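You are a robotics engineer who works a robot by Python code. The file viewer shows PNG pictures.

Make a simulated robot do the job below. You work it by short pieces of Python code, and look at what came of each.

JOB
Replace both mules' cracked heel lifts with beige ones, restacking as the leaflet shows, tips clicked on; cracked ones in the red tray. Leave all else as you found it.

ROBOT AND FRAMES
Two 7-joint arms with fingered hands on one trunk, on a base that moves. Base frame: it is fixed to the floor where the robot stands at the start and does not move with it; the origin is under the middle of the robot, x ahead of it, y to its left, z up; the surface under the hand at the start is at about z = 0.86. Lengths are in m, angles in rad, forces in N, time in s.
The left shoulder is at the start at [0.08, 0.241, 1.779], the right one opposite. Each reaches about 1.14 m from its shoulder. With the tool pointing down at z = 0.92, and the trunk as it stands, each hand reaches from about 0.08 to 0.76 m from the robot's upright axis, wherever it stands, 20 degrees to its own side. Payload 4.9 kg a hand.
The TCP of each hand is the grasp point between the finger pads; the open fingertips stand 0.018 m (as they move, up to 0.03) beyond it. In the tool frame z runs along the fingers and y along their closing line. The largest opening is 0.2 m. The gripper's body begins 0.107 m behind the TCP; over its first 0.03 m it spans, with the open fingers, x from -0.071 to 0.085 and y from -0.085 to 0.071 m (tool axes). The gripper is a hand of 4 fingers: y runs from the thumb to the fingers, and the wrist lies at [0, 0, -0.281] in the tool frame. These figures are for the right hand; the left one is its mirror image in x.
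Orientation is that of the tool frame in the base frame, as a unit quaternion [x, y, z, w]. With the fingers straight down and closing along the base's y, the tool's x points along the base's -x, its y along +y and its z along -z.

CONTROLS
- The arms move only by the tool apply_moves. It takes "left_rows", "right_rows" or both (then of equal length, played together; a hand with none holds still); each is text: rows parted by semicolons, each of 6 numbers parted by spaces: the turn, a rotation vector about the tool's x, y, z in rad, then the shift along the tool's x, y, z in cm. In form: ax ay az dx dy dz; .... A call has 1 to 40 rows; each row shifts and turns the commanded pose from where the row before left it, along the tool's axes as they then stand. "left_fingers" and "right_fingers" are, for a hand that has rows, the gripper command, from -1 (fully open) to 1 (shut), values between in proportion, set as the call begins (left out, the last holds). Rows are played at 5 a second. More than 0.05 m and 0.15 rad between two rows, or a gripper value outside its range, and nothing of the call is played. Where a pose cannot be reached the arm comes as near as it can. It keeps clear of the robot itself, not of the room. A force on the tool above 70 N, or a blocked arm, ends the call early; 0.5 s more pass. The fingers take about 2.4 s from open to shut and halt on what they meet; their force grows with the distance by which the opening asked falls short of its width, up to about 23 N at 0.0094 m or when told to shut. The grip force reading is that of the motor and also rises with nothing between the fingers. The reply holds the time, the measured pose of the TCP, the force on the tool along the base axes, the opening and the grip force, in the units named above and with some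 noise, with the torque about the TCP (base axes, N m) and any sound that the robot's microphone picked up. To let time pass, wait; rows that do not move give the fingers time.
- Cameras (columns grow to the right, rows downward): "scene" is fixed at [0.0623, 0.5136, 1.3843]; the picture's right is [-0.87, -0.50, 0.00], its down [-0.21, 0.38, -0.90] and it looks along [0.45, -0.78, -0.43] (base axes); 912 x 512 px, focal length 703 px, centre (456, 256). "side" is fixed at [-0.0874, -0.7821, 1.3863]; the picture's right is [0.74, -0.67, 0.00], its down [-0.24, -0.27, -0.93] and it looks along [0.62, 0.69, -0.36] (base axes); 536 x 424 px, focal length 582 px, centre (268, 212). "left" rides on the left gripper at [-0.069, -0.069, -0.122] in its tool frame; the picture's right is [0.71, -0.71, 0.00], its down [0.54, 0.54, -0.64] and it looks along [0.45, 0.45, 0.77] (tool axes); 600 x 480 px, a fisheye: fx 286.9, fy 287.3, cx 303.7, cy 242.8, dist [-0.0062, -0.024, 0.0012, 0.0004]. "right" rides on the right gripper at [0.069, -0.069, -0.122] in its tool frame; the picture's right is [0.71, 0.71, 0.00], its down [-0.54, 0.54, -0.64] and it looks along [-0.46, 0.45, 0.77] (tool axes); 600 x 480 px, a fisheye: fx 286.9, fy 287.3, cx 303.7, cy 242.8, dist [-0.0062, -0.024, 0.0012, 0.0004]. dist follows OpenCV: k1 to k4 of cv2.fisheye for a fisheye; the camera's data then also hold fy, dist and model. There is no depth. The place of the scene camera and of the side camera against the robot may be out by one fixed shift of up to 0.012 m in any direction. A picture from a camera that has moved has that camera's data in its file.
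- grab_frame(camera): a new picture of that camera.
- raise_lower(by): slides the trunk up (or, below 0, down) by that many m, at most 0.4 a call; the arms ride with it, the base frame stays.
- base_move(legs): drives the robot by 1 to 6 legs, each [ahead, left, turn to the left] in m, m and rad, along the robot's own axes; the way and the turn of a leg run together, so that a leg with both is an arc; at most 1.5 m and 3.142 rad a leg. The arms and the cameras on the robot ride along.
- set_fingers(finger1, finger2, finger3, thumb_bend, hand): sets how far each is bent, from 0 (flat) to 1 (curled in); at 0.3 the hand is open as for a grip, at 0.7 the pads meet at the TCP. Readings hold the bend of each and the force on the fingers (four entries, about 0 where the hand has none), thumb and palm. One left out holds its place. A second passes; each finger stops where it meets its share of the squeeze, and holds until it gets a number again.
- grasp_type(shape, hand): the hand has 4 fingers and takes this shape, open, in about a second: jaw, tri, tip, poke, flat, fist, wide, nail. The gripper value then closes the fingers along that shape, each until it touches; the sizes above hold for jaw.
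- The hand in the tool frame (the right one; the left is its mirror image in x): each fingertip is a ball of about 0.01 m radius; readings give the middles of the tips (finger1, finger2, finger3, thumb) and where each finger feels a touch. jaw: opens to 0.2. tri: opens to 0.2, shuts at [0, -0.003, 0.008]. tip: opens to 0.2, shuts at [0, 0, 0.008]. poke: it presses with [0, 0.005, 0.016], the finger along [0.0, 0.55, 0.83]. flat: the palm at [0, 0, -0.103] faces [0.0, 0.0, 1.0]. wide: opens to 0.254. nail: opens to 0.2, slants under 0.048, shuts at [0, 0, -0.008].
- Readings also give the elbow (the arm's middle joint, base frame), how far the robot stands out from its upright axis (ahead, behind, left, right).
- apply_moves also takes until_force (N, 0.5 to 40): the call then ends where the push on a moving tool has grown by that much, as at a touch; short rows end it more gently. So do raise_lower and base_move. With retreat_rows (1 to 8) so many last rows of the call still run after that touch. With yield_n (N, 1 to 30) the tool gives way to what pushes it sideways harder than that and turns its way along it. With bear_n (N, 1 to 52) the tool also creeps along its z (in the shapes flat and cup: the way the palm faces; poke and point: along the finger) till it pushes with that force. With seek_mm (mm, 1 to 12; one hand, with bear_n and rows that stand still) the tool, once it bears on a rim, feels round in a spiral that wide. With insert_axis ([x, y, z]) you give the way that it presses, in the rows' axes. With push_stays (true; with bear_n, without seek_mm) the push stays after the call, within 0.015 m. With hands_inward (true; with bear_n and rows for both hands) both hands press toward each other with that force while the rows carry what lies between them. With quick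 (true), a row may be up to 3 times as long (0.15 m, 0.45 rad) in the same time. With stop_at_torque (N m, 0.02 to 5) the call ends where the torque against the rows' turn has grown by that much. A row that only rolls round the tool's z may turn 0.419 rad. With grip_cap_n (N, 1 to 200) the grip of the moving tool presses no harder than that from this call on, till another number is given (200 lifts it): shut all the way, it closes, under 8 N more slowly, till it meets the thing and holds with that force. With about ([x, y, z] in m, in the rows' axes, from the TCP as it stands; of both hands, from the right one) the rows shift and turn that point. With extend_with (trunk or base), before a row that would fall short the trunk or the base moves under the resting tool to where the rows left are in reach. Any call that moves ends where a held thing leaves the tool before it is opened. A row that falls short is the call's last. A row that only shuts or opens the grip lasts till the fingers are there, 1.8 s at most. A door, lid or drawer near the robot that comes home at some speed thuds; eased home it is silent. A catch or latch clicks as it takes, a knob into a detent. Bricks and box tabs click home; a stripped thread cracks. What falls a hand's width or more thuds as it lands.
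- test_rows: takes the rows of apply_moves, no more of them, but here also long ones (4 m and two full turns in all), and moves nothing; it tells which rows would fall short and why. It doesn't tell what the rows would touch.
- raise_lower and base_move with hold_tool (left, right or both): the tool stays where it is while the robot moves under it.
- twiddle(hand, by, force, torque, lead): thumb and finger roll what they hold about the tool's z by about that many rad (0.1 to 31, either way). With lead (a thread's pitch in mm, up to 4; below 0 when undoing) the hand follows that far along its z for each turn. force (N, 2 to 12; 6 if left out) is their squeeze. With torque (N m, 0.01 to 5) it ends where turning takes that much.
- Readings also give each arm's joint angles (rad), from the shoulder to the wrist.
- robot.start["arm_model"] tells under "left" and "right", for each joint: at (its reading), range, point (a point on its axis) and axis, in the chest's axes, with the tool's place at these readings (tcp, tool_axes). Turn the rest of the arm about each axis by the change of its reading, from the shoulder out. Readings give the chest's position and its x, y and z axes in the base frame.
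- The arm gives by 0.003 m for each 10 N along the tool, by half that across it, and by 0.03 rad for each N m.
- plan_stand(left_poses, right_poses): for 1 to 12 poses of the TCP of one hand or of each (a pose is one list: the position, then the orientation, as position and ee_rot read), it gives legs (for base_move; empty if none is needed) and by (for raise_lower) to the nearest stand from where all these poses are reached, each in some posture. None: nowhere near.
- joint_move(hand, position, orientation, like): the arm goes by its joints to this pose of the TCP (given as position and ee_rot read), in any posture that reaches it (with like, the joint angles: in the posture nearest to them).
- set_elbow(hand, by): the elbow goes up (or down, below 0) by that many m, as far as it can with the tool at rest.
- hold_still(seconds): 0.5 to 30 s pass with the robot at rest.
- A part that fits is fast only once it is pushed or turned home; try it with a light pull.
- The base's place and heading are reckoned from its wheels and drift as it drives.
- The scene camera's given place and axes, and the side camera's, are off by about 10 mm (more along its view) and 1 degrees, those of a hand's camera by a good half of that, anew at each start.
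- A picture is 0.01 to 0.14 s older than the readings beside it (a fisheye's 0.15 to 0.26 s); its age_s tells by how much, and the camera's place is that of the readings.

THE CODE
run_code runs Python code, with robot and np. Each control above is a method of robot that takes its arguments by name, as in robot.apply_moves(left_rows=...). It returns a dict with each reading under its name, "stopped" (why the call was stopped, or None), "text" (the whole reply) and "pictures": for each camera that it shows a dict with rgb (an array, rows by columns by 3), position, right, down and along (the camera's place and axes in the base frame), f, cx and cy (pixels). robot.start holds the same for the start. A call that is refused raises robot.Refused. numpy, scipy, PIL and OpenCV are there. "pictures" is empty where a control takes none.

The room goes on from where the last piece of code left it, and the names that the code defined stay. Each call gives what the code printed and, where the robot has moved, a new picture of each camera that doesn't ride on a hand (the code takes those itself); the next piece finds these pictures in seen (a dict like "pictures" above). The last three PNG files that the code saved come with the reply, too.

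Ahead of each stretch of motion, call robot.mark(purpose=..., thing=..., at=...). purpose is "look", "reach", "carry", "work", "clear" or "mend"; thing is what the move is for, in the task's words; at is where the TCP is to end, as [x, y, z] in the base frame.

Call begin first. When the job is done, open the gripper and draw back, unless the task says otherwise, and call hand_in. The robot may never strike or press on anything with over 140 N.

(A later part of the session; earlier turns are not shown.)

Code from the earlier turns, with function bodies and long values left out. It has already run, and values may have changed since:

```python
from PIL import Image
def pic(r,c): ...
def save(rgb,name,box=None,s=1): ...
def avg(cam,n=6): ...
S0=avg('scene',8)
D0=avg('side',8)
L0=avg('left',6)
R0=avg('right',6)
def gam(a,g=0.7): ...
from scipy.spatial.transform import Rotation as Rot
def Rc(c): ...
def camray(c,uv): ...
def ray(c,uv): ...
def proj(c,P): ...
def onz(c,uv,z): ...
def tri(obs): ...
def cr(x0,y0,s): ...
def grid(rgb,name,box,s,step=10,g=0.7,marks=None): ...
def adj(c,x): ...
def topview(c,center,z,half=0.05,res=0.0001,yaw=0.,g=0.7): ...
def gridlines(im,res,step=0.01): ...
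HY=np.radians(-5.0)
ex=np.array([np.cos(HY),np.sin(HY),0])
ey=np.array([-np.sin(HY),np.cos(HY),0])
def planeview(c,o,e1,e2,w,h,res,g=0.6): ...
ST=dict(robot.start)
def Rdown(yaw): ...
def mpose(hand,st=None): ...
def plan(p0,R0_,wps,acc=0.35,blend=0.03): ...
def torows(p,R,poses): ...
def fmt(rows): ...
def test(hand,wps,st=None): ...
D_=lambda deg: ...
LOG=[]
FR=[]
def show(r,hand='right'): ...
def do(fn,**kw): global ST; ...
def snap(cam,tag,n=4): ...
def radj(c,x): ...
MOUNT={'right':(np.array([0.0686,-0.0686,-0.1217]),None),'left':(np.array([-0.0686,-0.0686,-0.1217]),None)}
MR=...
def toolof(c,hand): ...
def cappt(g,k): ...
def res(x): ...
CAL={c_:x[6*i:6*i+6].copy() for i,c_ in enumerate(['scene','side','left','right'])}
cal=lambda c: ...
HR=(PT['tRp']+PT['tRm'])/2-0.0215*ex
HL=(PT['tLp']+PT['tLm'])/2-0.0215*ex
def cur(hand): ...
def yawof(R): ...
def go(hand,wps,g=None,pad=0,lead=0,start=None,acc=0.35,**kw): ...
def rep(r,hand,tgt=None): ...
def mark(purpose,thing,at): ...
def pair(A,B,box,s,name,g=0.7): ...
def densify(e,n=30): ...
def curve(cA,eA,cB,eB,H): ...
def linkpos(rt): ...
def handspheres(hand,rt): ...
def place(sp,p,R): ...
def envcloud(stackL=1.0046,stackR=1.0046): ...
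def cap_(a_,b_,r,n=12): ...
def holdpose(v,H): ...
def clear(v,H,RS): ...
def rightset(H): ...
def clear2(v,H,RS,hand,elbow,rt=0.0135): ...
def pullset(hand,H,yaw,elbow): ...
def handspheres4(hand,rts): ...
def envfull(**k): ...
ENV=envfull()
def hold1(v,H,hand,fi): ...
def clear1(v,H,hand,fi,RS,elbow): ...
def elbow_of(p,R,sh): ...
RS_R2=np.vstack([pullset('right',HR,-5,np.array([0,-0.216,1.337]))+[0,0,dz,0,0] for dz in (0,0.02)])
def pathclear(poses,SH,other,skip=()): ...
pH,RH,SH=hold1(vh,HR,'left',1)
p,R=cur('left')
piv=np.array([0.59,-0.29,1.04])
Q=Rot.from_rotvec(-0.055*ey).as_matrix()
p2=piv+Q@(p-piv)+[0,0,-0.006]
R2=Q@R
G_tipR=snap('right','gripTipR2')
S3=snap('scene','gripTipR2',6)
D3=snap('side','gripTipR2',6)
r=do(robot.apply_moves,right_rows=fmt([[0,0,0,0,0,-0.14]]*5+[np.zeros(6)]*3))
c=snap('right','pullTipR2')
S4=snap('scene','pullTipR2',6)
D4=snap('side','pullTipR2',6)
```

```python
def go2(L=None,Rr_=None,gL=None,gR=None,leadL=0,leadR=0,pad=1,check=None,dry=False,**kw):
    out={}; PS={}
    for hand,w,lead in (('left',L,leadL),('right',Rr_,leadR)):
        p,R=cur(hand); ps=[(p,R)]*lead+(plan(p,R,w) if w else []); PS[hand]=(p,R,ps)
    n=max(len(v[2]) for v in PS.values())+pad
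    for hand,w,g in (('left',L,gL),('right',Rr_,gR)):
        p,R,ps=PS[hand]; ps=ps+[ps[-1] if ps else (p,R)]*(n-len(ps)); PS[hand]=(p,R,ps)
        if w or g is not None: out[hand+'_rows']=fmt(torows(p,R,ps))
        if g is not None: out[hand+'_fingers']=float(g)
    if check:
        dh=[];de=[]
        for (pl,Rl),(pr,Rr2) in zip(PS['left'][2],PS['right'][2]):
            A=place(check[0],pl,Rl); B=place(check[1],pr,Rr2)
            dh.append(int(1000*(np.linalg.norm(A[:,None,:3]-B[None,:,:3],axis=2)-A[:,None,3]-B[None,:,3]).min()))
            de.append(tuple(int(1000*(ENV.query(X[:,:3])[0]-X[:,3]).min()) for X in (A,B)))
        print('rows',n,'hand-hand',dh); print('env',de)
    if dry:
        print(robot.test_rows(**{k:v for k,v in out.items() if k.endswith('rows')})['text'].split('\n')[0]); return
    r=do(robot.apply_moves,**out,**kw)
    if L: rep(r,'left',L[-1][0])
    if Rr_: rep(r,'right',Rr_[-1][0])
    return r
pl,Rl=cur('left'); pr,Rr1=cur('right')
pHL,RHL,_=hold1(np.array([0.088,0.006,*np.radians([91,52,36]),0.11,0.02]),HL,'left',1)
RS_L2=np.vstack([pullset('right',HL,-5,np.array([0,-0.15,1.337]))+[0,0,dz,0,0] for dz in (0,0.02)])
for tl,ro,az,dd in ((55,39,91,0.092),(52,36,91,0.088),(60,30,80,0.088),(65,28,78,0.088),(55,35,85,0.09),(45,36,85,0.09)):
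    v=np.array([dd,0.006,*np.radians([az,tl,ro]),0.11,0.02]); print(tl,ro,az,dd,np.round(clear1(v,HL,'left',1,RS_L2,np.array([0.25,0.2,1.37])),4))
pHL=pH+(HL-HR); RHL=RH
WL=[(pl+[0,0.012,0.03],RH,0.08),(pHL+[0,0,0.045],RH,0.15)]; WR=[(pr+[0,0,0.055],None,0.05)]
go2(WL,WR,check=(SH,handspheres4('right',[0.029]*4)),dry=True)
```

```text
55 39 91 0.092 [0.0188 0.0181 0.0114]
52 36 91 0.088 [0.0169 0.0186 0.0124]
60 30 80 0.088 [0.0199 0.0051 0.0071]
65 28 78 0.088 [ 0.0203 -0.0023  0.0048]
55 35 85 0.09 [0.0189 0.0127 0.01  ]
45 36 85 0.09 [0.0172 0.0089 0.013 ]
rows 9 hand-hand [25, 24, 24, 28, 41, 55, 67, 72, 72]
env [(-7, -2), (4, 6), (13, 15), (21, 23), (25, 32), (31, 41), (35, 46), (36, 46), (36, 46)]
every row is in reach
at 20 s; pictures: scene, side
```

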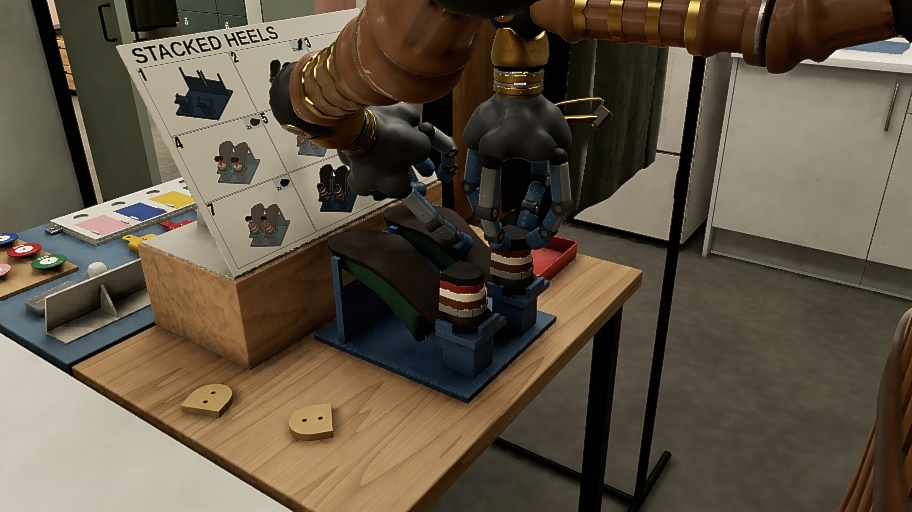

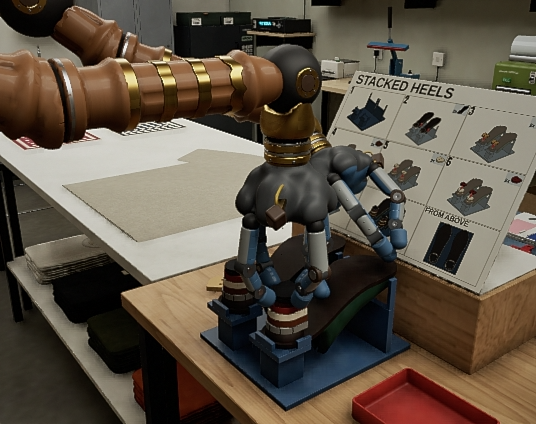

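```python
mark('carry',"right mule's tip",WR[-1][0])
r=go2(WL,WR,pad=2)
c=snap('right','upTipR'); S4=snap('scene','upTipR',8); D4=snap('side','upTipR',8)
grid(c['rgb'],'r0.png',(230,90,390,280),6,10)
grid(S4['rgb'],'s0.png',(465,170,565,305),9,10); grid(D4['rgb'],'d0.png',(240,235,330,350),10,10)
```

```text
t 22.3 stop=None pos [ 0.5792 -0.1973  1.1005] read-cam [ 0.1 -0.2 -0.5] err [-0.3 -0.5 -3.4] yaw 54.05 tilt [-0.0411 -0.8283]
   F [0.7, 0.5, 0.7] T [-0.03, -0.01, 0.01] w 0.0131 gf 0.1 ff [0.0, 0.0, 0.1, 0.1, 0.1, 0.1]
   tips [[-0.0204, 0.0001, 0.0082], [-0.0002, 0.1103, 0.0076], [0.0198, 0.0, 0.0081], [-0.0002, -0.0205, 0.0074]]
   * left_mean force [0.05, 0.04, 0.2]
   * right_mean force [-0.28, 0.04, -0.2]
   * right_touch [[0.022, 0.0002, 0.0086], [0.0006, 0.0204, 0.0077], [-0.022, 0.0, 0.0076], [0.0002, -0.0218, 0.0082]]
t 22.3 stop=None pos [ 0.4106 -0.2676  1.0727] read-cam [ 1.4 -1.2 -0.7] err [1.7 0.9 1.9] yaw -5.09 tilt [0.0033 0.004 ]
   F [0.2, -0.3, -1.1] T [-0.02, 0.03, 0.05] w 0.0394 gf 16.2 ff [14.6, 15.0, 15.3, 0.0, 15.3, 0.1]
   tips [[0.03, -0.0011, 0.0081], [-0.0001, 0.0276, 0.0068], [-0.0294, -0.0006, 0.0069], [0.0002, -0.0273, 0.0075]]
   * left_mean force [0.05, 0.04, 0.2]
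   * right_mean force [-0.28, 0.04, -0.2]
   * right_touch [[0.022, 0.0002, 0.0086], [0.0006, 0.0204, 0.0077], [-0.022, 0.0, 0.0076], [0.0002, -0.0218, 0.0082]]
at 22 s; pictures: scene, side, r0.png, s0.png, d0.png
```

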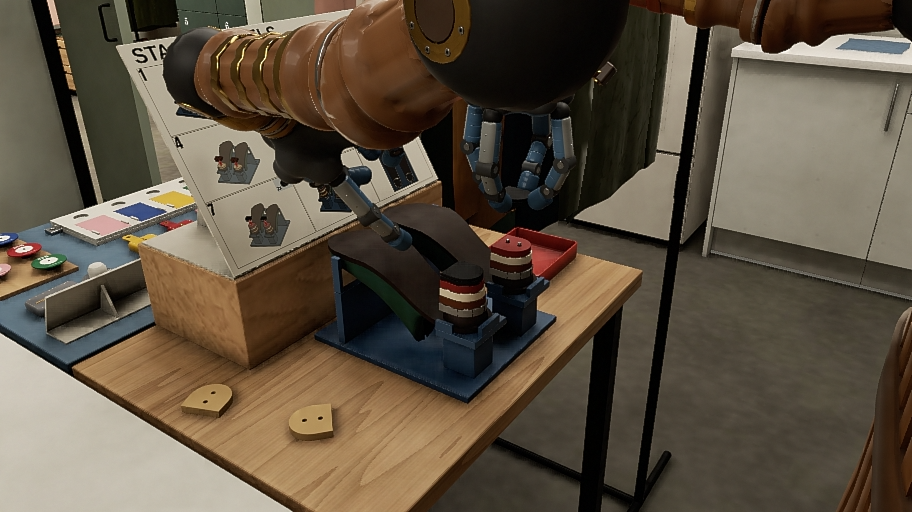

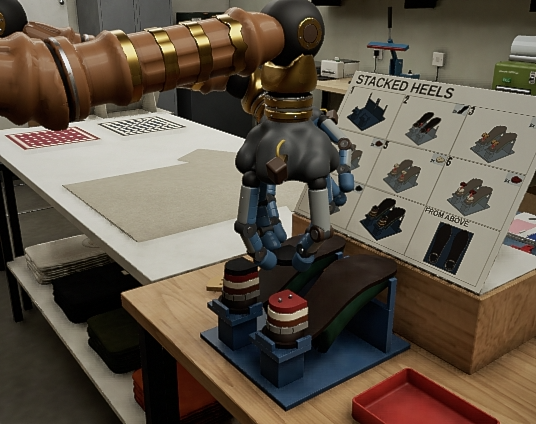

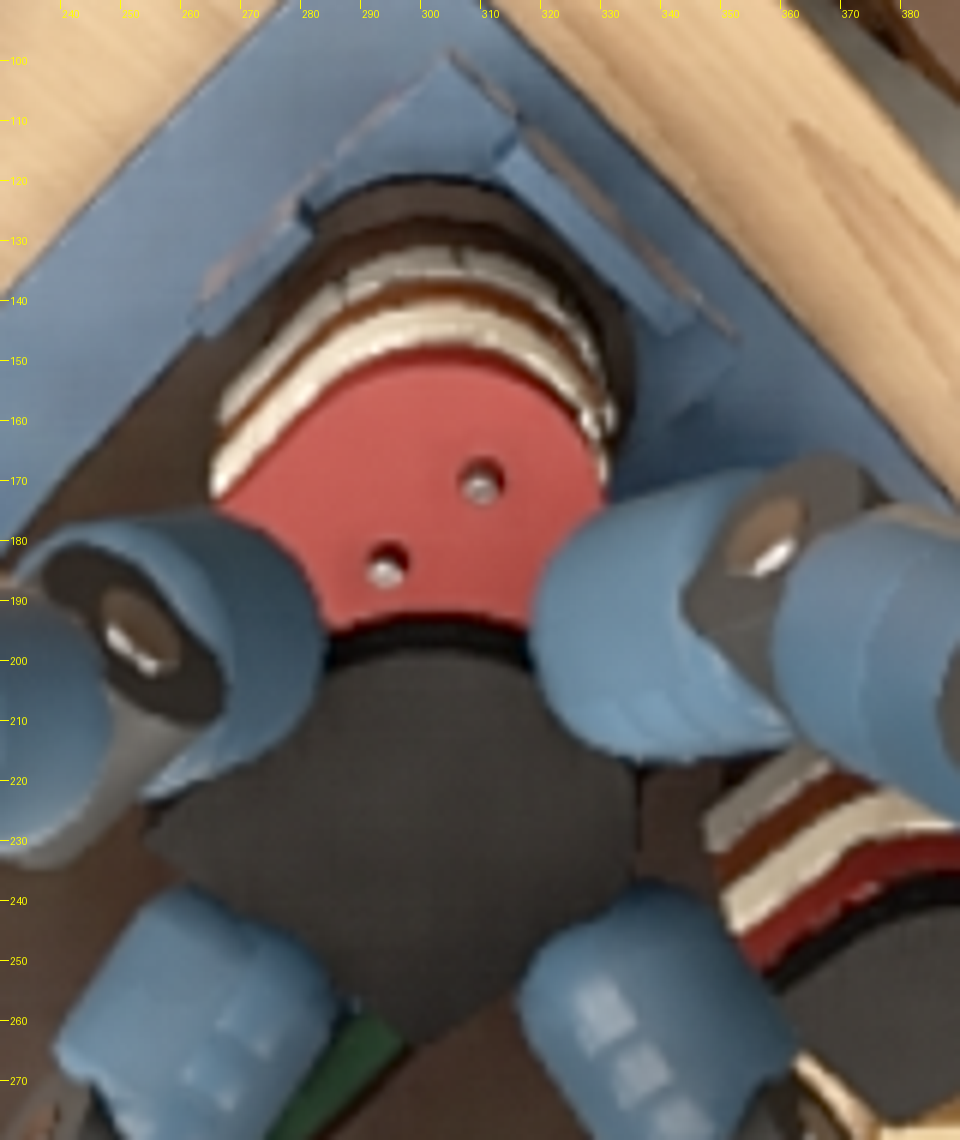

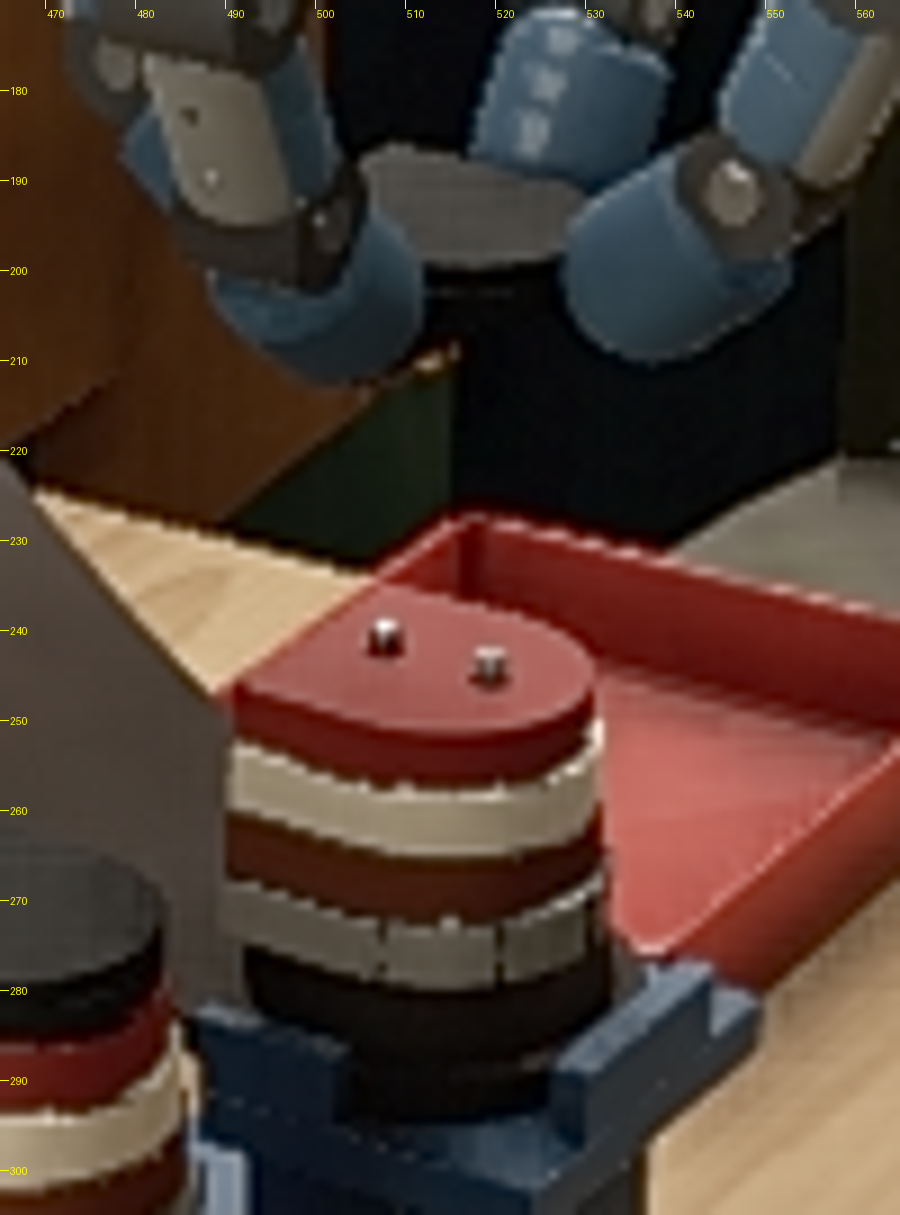

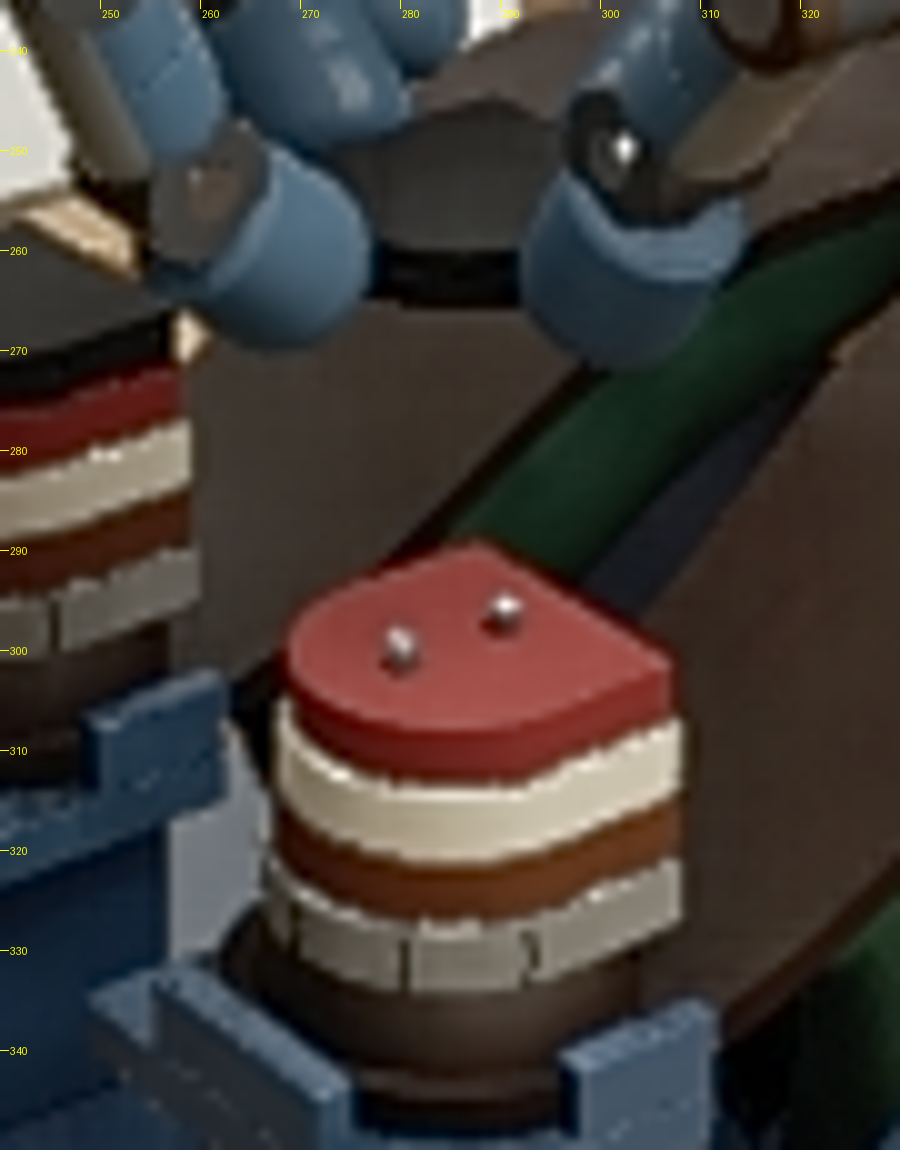

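```python
PILE_R=np.array([0.358,-0.412,0]); YP=40
for yw in (40,-50):
    s_=place(handspheres4('right',[0.041]*4),PILE_R+[0,0,0.879],D_(yw)); dd=ENV.query(s_[:,:3])[0]-s_[:,3]
    print(yw,[(int(i),int(1000*dd[i])) for i in np.argsort(dd)[:14]])
pr,_=cur('right')
WR=[(np.array([0.362,-0.40,1.045]),D_(YP),0.2,0.06),(PILE_R+[0,0,0.93],None,0.2),(PILE_R+[0,0,0.885],None,0.07)]
go2(None,WR,check=(SH,handspheres4('right',[0.029]*4)),dry=True)
```

```text
40 [(26, 0), (13, 0), (39, 0), (0, 0), (27, 7), (40, 7), (14, 7), (1, 7), (42, 9), (41, 9), (28, 11), (29, 12), (43, 12), (2, 15)]
-50 [(13, 0), (0, 0), (26, 0), (39, 0), (14, 7), (27, 7), (1, 7), (40, 7), (29, 9), (28, 9), (15, 11), (16, 12), (30, 12), (41, 15)]
rows 15 hand-hand [74, 87, 104, 123, 141, 158, 174, 188, 194, 201, 205, 210, 211, 210, 210]
env [(29, 47), (29, 43), (29, 39), (29, 44), (29, 56), (29, 60), (29, 62), (29, 60), (29, 55), (29, 45), (29, 35), (29, 25), (29, 12), (29, 5), (29, 5)]
every row is in reach
at 22 s; pictures: scene, side
```

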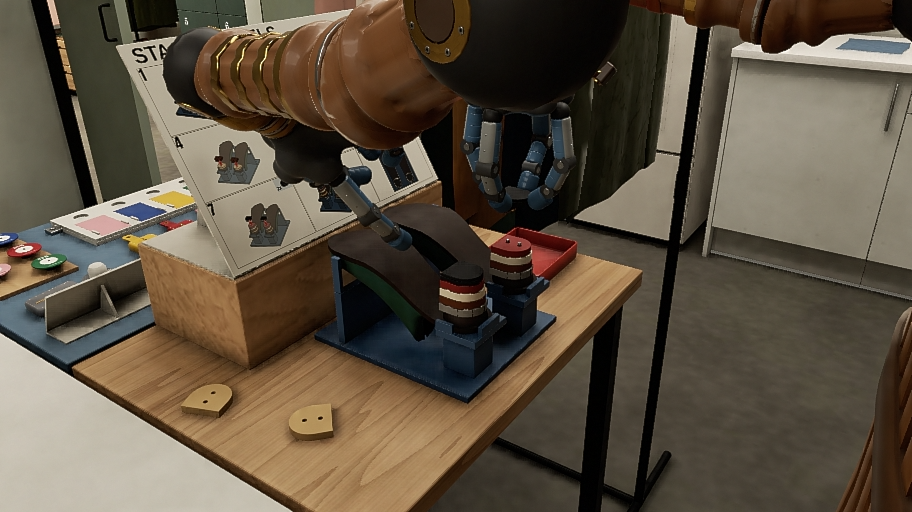

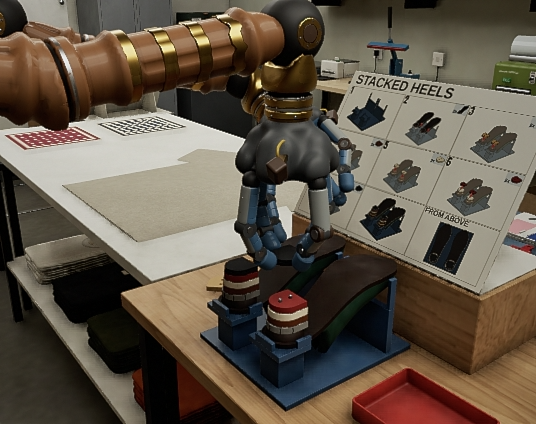

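```python
def integ(p,R,txt):
    for row in txt.split(';'):
        v=np.array(row.split(),float); p=p+R@v[3:]/100; R=R@Rot.from_rotvec(v[:3]).as_matrix()
    return p,R
for hand in ('right','left'):
    pa,Ra=mpose(hand,robot.start); pb,Rb=toolof(R0 if hand=='right' else L0,hand); p=(pa+pb)/2; R=Rb
    for kw,r in LOG:
        if hand+'_rows' in kw:
            p,R=integ(p,R,kw[hand+'_rows']); pm,Rm=mpose(hand,r)
            fr=[f for f in FR if f['cam']==hand and f['st']['clock']==r['clock']]
            s2=''
            if fr: pc,Rcc=toolof(fr[0],hand); s2=(np.round(1000*(pc-p),1),np.round(1000*Rot.from_matrix(Rcc@R.T).as_rotvec(),1))
            print(hand,r['clock'],p,np.round(1000*(pm-p),1),np.round(1000*Rot.from_matrix(Rm@R.T).as_rotvec(),1),s2)
    print(R)
```

```text
right 3.0 [ 0.4147 -0.2677  1.0698] [-2.3  1.2  2.5] [-3.6 -0.7  1.2] (array([-1.3,  1. ,  1.4]), array([-3. ,  0.9, -1. ]))
right 4.4 [ 0.4117 -0.2694  1.0091] [0.1 0.5 1. ] [-1.1 -1.2 -1.8] (array([-0.5, -0.3,  2.6]), array([-0.7, -0.7,  0.2]))
right 6.1 [ 0.4117 -0.2694  1.0091] [-0.2  0.7  0.6] [-1.1 -1.2 -1.8] (array([-0.8, -0.2,  2.2]), array([-0.5, -0.7,  0.8]))
right 7.6 [ 0.4117 -0.2695  1.0141] [-2.4  1.2  1.6] [-1.   0.8 -1.7] (array([-0.8,  0.3,  0. ]), array([-1.5, -0.6, -1.7]))
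right 13.0 [ 0.4117 -0.2694  1.0091] [-2.1  0.8  2.4] [-1.   0.8 -1.7] (array([-3. ,  0.3,  1.9]), array([-2. ,  0.3, -0.4]))
right 20.1 [ 0.4117 -0.2695  1.0161] [-0.2  1.6  0.7] [-1.1 -1.2 -1.8] (array([-2.8,  0.9, -0.3]), array([-1.7,  1.4, -0.3]))
right 22.3 [ 0.4117 -0.2696  1.0711] [0.3 0.8 0.9] [-1.1 -1.2 -1.8] (array([-1. ,  2. ,  1.6]), array([ 1. , -2.4, -2.6]))
[[-0.9963  0.0862  0.0009]
 [ 0.0862  0.9963  0.003 ]
 [-0.0006  0.0031 -1.    ]]
left 13.0 [ 0.569  -0.3137  1.0813] [-0.7  0.6  2.1] [1.1 3.7 0.7] (array([-1. ,  1.6,  0.7]), array([ 2.7,  3.4, -0.9]))
left 15.2 [ 0.5691 -0.3138  1.0493] [-1.8  0.4  7.3] [ 7.5  9.  -3. ] 
left 16.5 [ 0.5712 -0.314   1.0423] [-1.4  1.1  8.4] [13.8 25.4 -3.3] (array([-1.6,  1.7,  8. ]), array([12.5, 24.6,  0.1]))
left 17.8 [ 0.5708 -0.314   1.0353] [-2.8  1.8  8.3] [19.2 42.9  3.1] 
left 22.3 [ 0.5812 -0.198   1.093 ] [-1.9  0.5  7. ] [-1.3  3.   2.6] 
[[-0.779  -0.6258 -0.0394]
 [-0.3251  0.4569 -0.828 ]
 [ 0.5362 -0.6322 -0.5593]]
at 22 s; pictures: none, as the robot has not moved
```

```python
EST={}; VAR={}
def meas(hand):
    pc,Rcc=toolof(robot.grab_frame(camera=hand)['pictures'][hand],hand); pm,Rm=mpose(hand)
    return (pc+pm)/2,Rot.from_rotvec(Rot.from_matrix(Rm@Rcc.T).as_rotvec()/2).as_matrix()@Rcc
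p,R=(np.array([0.4117,-0.2696,1.0711])+[-0.0012,0.0008,0.0013],Rot.from_rotvec([-0.0013,-0.0004,-0.0009]).as_matrix()@np.array([[-0.9963,0.0862,0.0009],[0.0862,0.9963,0.003],[-0.0006,0.0031,-1.]]))
U,_,Vt=np.linalg.svd(R); EST['right']=(p,U@Vt); VAR['right']=np.full(3,0.3**2)
EST['left']=meas('left'); VAR['left']=np.full(3,0.65**2)
def cur(hand): return EST[hand][0].copy(),EST[hand][1].copy()
def do(fn,contact=False,**kw):
    global ST
    r=fn(**kw); ST={**ST,**{k:v for k,v in r.items() if k!='pictures'}}; LOG.append((kw,{k:v for k,v in r.items() if k!='pictures'}))
    for hand in ('left','right'):
        txt=kw.get(hand+'_rows')
        if not txt: continue
        p0,R0_=EST[hand]; p,R=integ(p0,R0_,txt); moved=np.linalg.norm(p-p0); pm,Rm=meas(hand); var=VAR[hand]+min(0.5,3*moved)**2
        if r['stopped'] or 'bear_n' in kw or 'yield_n' in kw:
            dv=np.abs(p-p0)/max(moved,1e-6) if 'bear_n' not in kw else np.array([0.1,0.1,1]) if 'seek_mm' not in kw else np.ones(3)
            var=var+(50*dv)**2*(dv>0.05)
        elif contact or moved<0.003: EST[hand]=(p,R); continue
        K=var/(var+0.65**2); big=np.abs(pm-p)>0.0035; K[big]=1; var=np.where(big,0.65**2,(1-K)*var)
        p=p+K*(pm-p); dr=Rot.from_matrix(Rm@R.T).as_rotvec(); R=Rot.from_rotvec(dr*(0.35 if np.linalg.norm(dr)<0.01 else 1)).as_matrix()@R
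        EST[hand]=(p,R); VAR[hand]=var
    return r
def rep(r,hand,tgt=None):
    p,R=cur(hand); pm,Rm=meas(hand)
    print(hand,'t %.1f stop=%s est'%(r['clock'],r['stopped']),p,'meas-est',np.round(1000*(pm-p),1),'err',None if tgt is None else np.round(1000*(p-tgt),1),'yaw %.2f'%np.degrees(yawof(R)),'tilt',np.round(R[:2,2],4))
    print('   F',r[hand+'_wrist_force'],'mean',r.get(hand+'_mean force'),'T',r[hand+'_ft_torque'],'w',r[hand+'_grip_width'],'gf',r[hand+'_grasp_force'],'ff',r[hand+'_finger forces'])
    print('   tips',r[hand+'_fingertips'],'\n   touch',r.get(hand+'_touch'))
    for k in r:
        if k not in robot.start and not any(w in k for w in ('joints allow','mean force','_touch','stopped in')): print('   *',k,r[k])
def snap(cam,tag,n=4):
    c=avg(cam,n); c['tag']=tag; c['cam']=cam; c['st']=dict(ST); c['est']={h:cur(h) for h in EST}; c['rgb']=c['rgb'].astype(np.float32); FR.append(c); return c
def camat(c,p,R):
    """hand picture with the calibrated camera put at tool pose p,R"""
    h=c['cam']; c=dict(c); c['position']=p+R@MOUNT[h][0]; c['right'],c['down'],c['along']=(R@MR[h]).T; return radj(c,CAL[h])
def cal(c):
    if c['cam'] in MOUNT and 'est' in c: return camat(c,*c['est'][c['cam']])
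    return radj(c,CAL[c['cam']])
def touch_down(hand,dist,step=0.0012,force=2.5):
    p,R=cur(hand); n=int(np.ceil(dist/step))
    r=do(robot.apply_moves,**{hand+'_rows':fmt([np.r_[0,0,0,100*R.T@[0,0,-dist/n]]]*n)},until_force=force); rep(r,hand); return r
mark('carry',"right mule's tip",PILE_R+[0,0,0.879])
r=go('right',WR)
r=touch_down('right',0.009)
c=snap('right','parkTipR'); save(gam(c['rgb'],0.8),'r0.png',None,2)
```

```text
right t 25.6 stop=None est [ 0.3585 -0.4125  0.8852] meas-est [ 0.6 -0.7  0.3] err [ 0.5 -0.5  0.2] yaw 39.90 tilt [ 0.0001 -0.0006]
   F [0.2, -0.6, -0.9] mean None T [-0.03, 0.02, 0.01] w 0.0398 gf 15.7 ff [15.0, 15.1, 15.8, 0.0, 15.2, 0.1]
   tips [[0.0293, -0.0002, 0.0062], [-0.0001, 0.0276, 0.0068], [-0.0294, -0.0006, 0.0069], [0.0002, -0.0273, 0.0075]] 
   touch [[0.0221, 0.0002, 0.0076], [-0.0016, 0.0224, 0.0068], [-0.0216, -0.0003, 0.0073], [0.0009, -0.021, 0.0085]]
right t 27.7 stop=stopped in row 8 (right hand): the force on the tool changed by as much as was asked; the commanded pose now lies on the row's line, as far along as the tool got est [ 0.3587 -0.4127  0.8786] meas-est [ 0.5 -0.4  0. ] err None yaw 39.92 tilt [-0.0006 -0.0009]
   F [-0.6, -0.1, -0.5] mean None T [0.01, -0.01, 0.02] w 0.0399 gf 16.2 ff [15.0, 15.1, 15.9, 0.1, 15.7, 0.1]
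   tips [[0.0293, -0.0002, 0.0062], [-0.0001, 0.0289, 0.0069], [-0.0294, -0.0006, 0.0069], [0.0002, -0.0273, 0.0075]] 
   touch [[0.0223, 0.0003, 0.0084], [-0.0006, 0.0218, 0.0071], [-0.0218, 0.0001, 0.0067], [-0.0005, -0.0219, 0.0082]]
at 28 s; pictures: scene, side, r0.png
```

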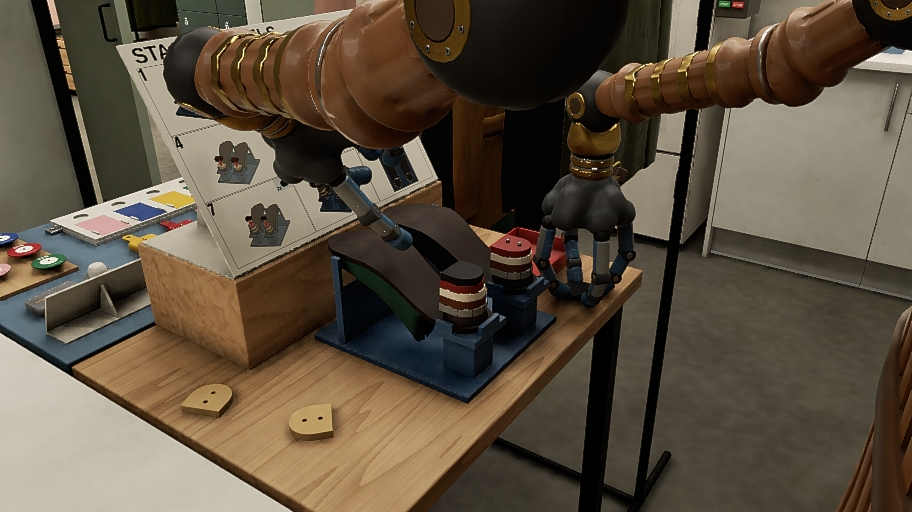

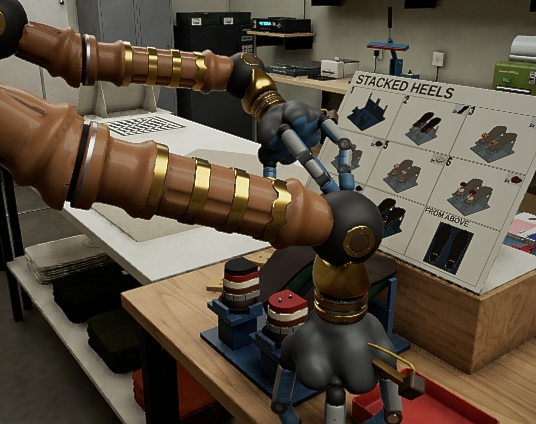

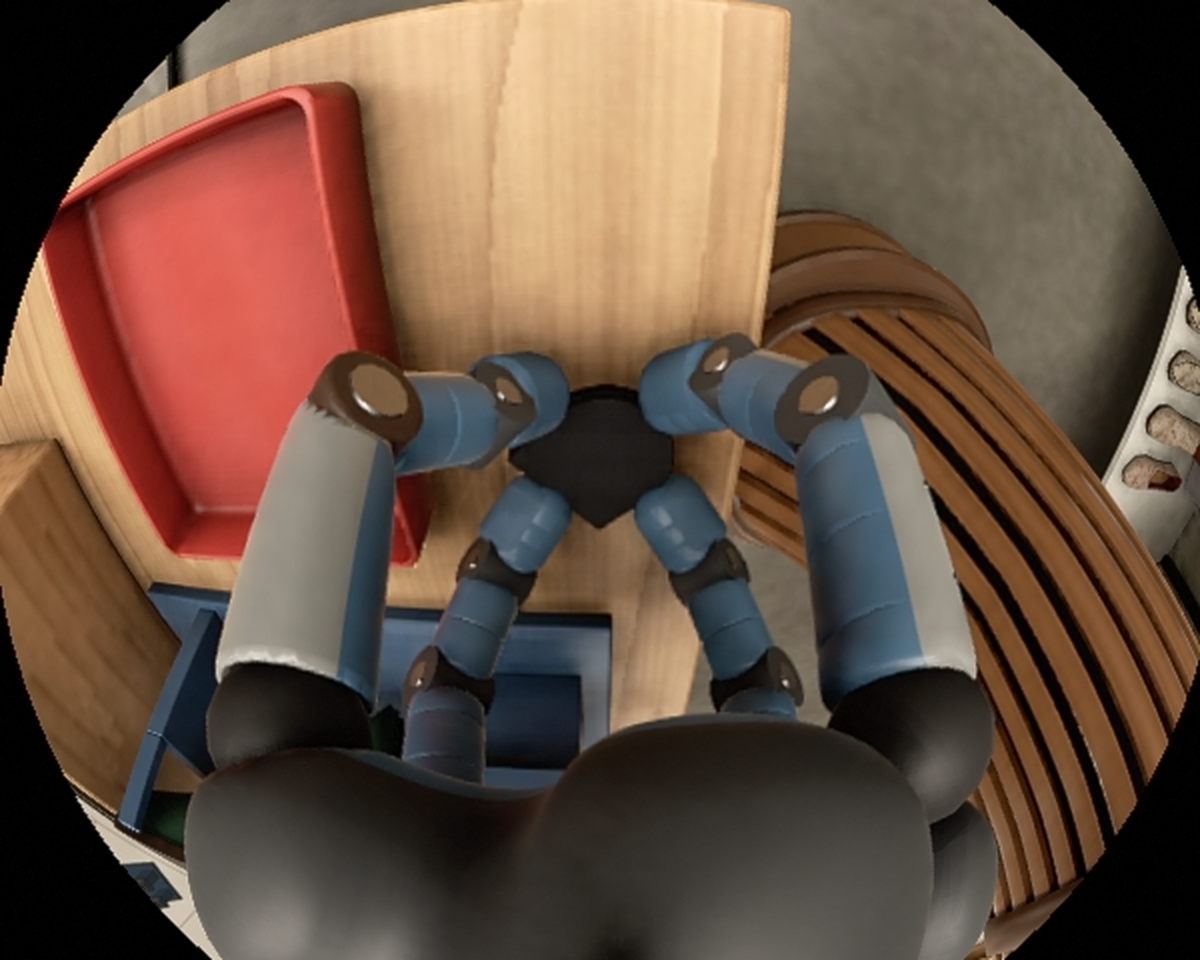

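```python
PARK={'Rtip':cur('right')}
pa,Ra=mpose('left',robot.start); pb,Rb=toolof(L0,'left'); p=(pa+pb)/2; R=Rb
for kw,r in LOG:
    if 'left_rows' in kw and r['clock']<18: p,R=integ(p,R,kw['left_rows'])
pHoldL=p+[-0.001,0.001,0.0015]+(HL-HR); RHoldL=R; print(pHoldL)
WL=[(pH+(HL-HR)+[0,0,0.002],RH,0.06,0.005),(pHoldL,RHoldL,0.015)]
pr,_=cur('right')
WR=[(pr+[0,0,0.05],None,0.15),(np.array([0.375,-0.37,1.05]),D_(25),0.2,0.06),(np.array([HL[0],HL[1],1.05]),Rdown(HY),0.2)]
go2(WL,WR,gR=0.42,leadR=2,check=(SH,handspheres4('right',[0.039]*4)),dry=True)
```

```text
[ 0.5803 -0.1969  1.0368]
rows 16 hand-hand [210, 212, 208, 200, 192, 175, 155, 135, 113, 83, 54, 26, 11, 9, 9, 9]
env [(24, -1), (16, -1), (8, 6), (1, 22), (-1, 40), (-4, 47), (-6, 48), (-8, 43), (-8, 31), (-9, 26), (-10, 26), (-9, 26), (-11, 26), (-11, 26), (-11, 28), (-11, 28)]
every row is in reach
at 28 s; pictures: scene, side
```

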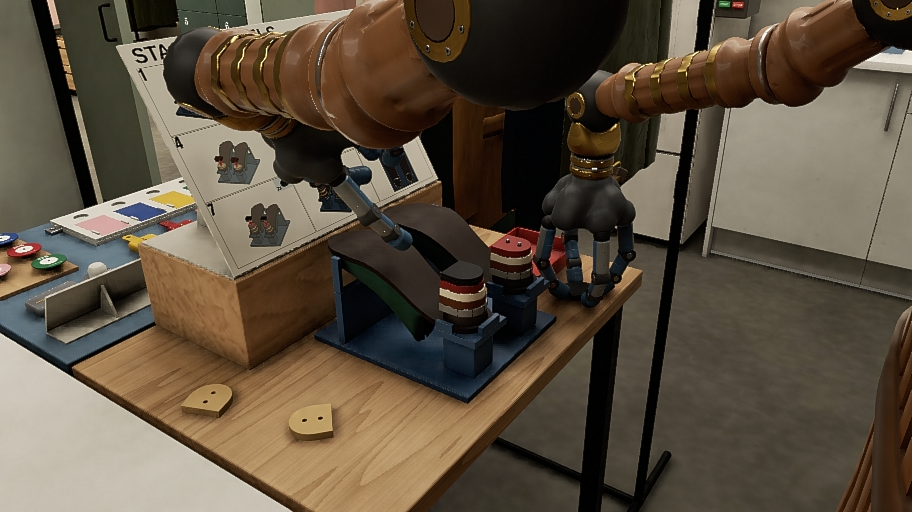

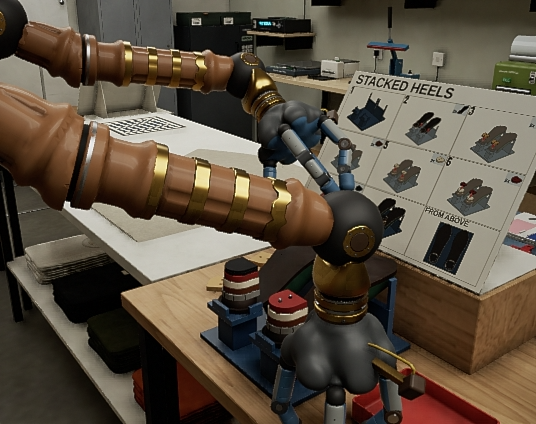

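```python
WR=[(pr+[0,0,0.05],None,0.15),(np.array([0.37,-0.37,1.05]),D_(25),0.2,0.06),(np.array([HL[0]-0.012,HL[1]-0.02,1.052]),Rdown(HY),0.2,0.02),(np.array([HL[0]-0.001,HL[1],1.04]),Rdown(HY),0.08)]
mark('reach',"left mule's tip",[HL[0],HL[1],1.0105])
r=go2(WL,WR,gR=0.42,leadR=2,pad=2,contact=True)
EST['left']=(pHoldL.copy(),RHoldL.copy())
c=snap('right','hoverTipL'); grid(c['rgb'],'r0.png',(220,110,400,290),6,10)
Image.fromarray(gridlines(topview(cal(c),HL,1.0046,0.04,0.0001,HY),0.0001)).save('a.png')
```

```text
left t 31.5 stop=None est [ 0.5803 -0.1969  1.0368] meas-est [0.  1.2 4.6] err [-0. -0. -0.] yaw 53.15 tilt [-0.0247 -0.8203]
   F [-5.2, 2.6, 15.7] mean [-4.88, 2.35, 15.25] T [0.82, 1.6, 0.02] w 0.0131 gf 8.2 ff [0.0, 17.1, 0.1, 0.0, 0.0, 0.0]
   tips [[-0.0204, 0.0001, 0.0082], [0.0152, 0.1079, 0.0082], [0.0198, 0.0, 0.0081], [-0.0002, -0.0205, 0.0074]] 
   touch [None, [0.0092, 0.1087, 0.0114], None, None]
right t 31.5 stop=None est [ 0.4201 -0.1526  1.04  ] meas-est [-1.4  0.9  1.6] err [-0.  0. -0.] yaw -5.00 tilt [-0. -0.]
   F [0.1, -0.1, 0.5] mean [-0.36, -0.14, -0.05] T [-0.01, -0.01, 0.02] w 0.0587 gf 0.1 ff [0.0, 0.0, 0.0, 0.0, 0.0, 0.1]
   tips [[0.0372, -0.0004, 0.0074], [0.0, 0.0389, 0.0078], [-0.0378, 0.0002, 0.0081], [0.0001, -0.0396, 0.0083]] 
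   touch None
at 31 s; pictures: scene, side, r0.png, a.png
```

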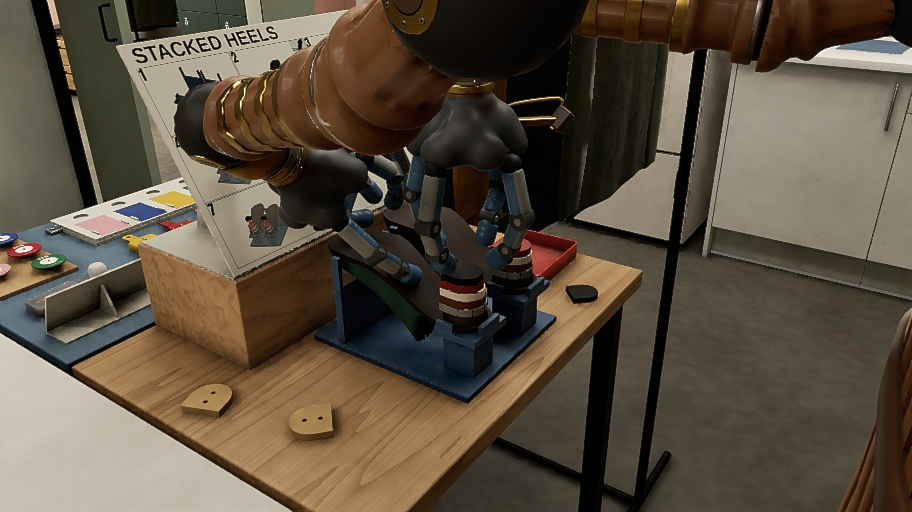

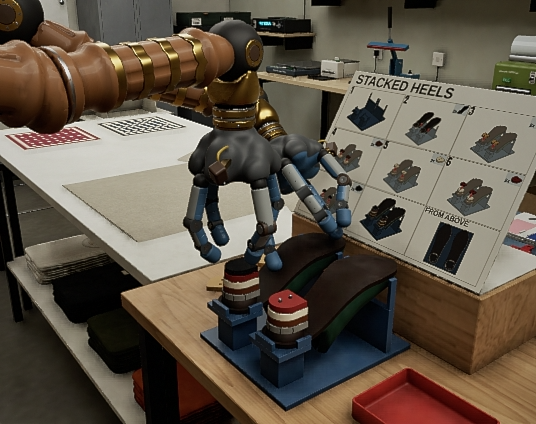

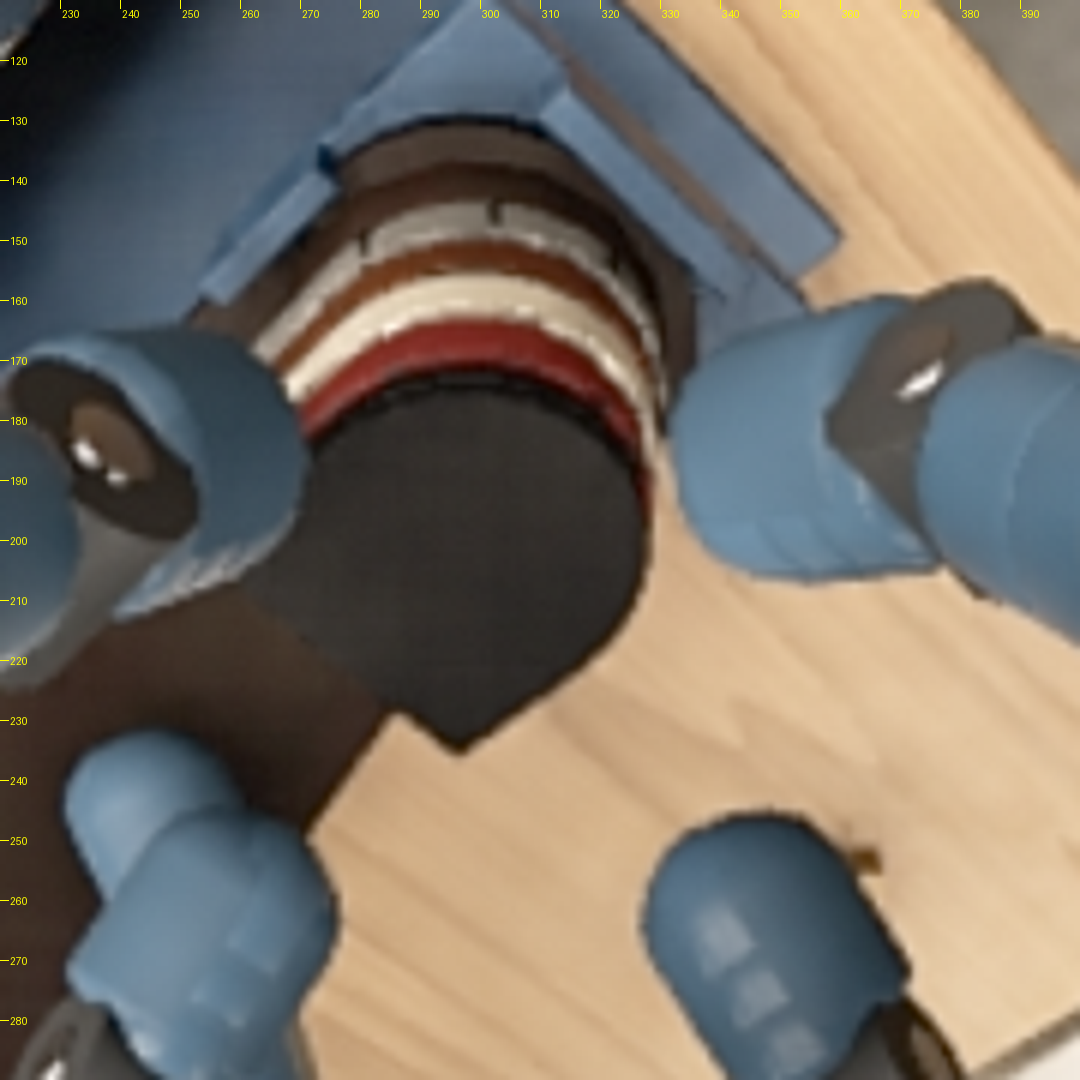

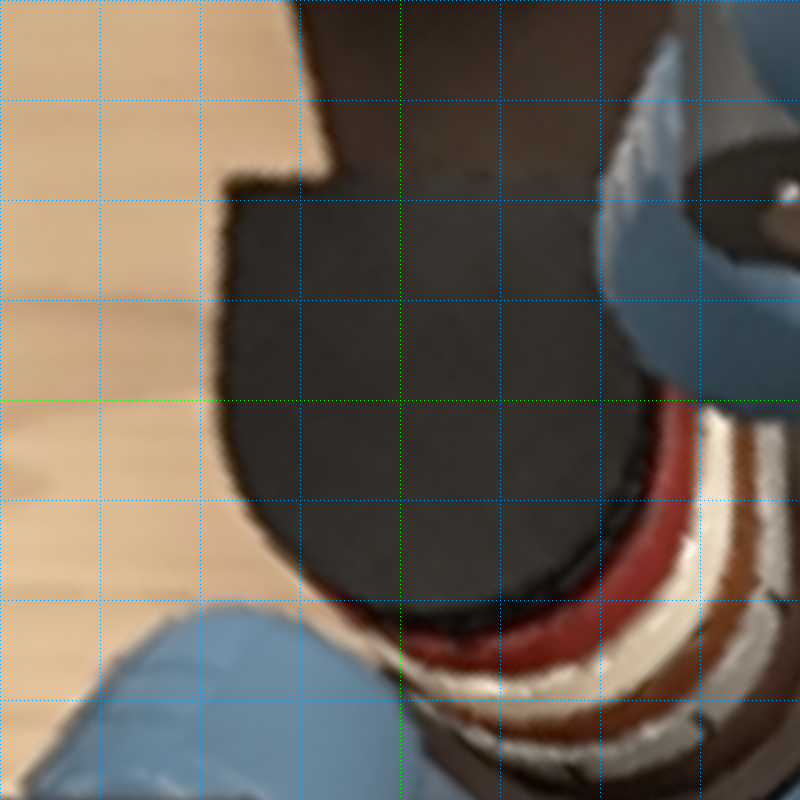

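```python
S5=snap('scene','hoverTipL',8); D5=snap('side','hoverTipL',8)
pair(S0,S5,(425,250,515,350),8,'s0.png'); pair(D0,D5,(200,245,280,330),9,'d0.png')
tgt=np.array([HL[0],HL[1],1.0100])+0.0006*ex-0.003*ey
mark('reach',"left mule's tip",tgt)
r=go('right',[(tgt,Rdown(HY),0.07)],pad=1)
r=do(robot.apply_moves,right_rows='0 0 0 0 0 0',right_fingers=1.0,grip_cap_n=16); rep(r,'right')
G_tipL=snap('right','gripTipL'); pair(G_tipR,G_tipL,(240,130,370,280),5.5,'r0.png')
```

```text
right t 32.6 stop=None est [ 0.4213 -0.1553  1.0104] meas-est [-0.3  1.1  0.4] err [-0.1  0.3  0.4] yaw -4.94 tilt [0.0011 0.0006]
   F [0.1, 0.5, 0.3] mean None T [0.0, -0.02, -0.01] w 0.0587 gf 0.0 ff [0.1, 0.1, 0.0, 0.1, 0.0, 0.0]
   tips [[0.0372, -0.0004, 0.0074], [0.0, 0.0389, 0.0078], [-0.0378, 0.0002, 0.0081], [0.0001, -0.0396, 0.0083]] 
   touch None
right t 34.3 stop=None est [ 0.4213 -0.1553  1.0104] meas-est [-0.8  1.  -0.1] err None yaw -4.94 tilt [0.0011 0.0006]
   F [-2.0, 0.4, -0.3] mean [-0.49, 0.03, -0.05] T [0.01, 0.05, 0.01] w 0.0409 gf 16.3 ff [13.4, 11.4, 12.2, 0.1, 10.5, 0.1]
   tips [[0.028, 0.0, 0.0079], [0.0002, 0.028, 0.0066], [-0.03, 0.0002, 0.0076], [0.0001, -0.028, 0.0076]] 
   touch [[0.0221, -0.0003, 0.0085], [-0.0017, 0.022, 0.0059], [-0.0229, 0.0, 0.0066], [-0.001, -0.0209, 0.0072]]
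at 34 s; pictures: scene, side, s0.png, d0.png, r0.png
```

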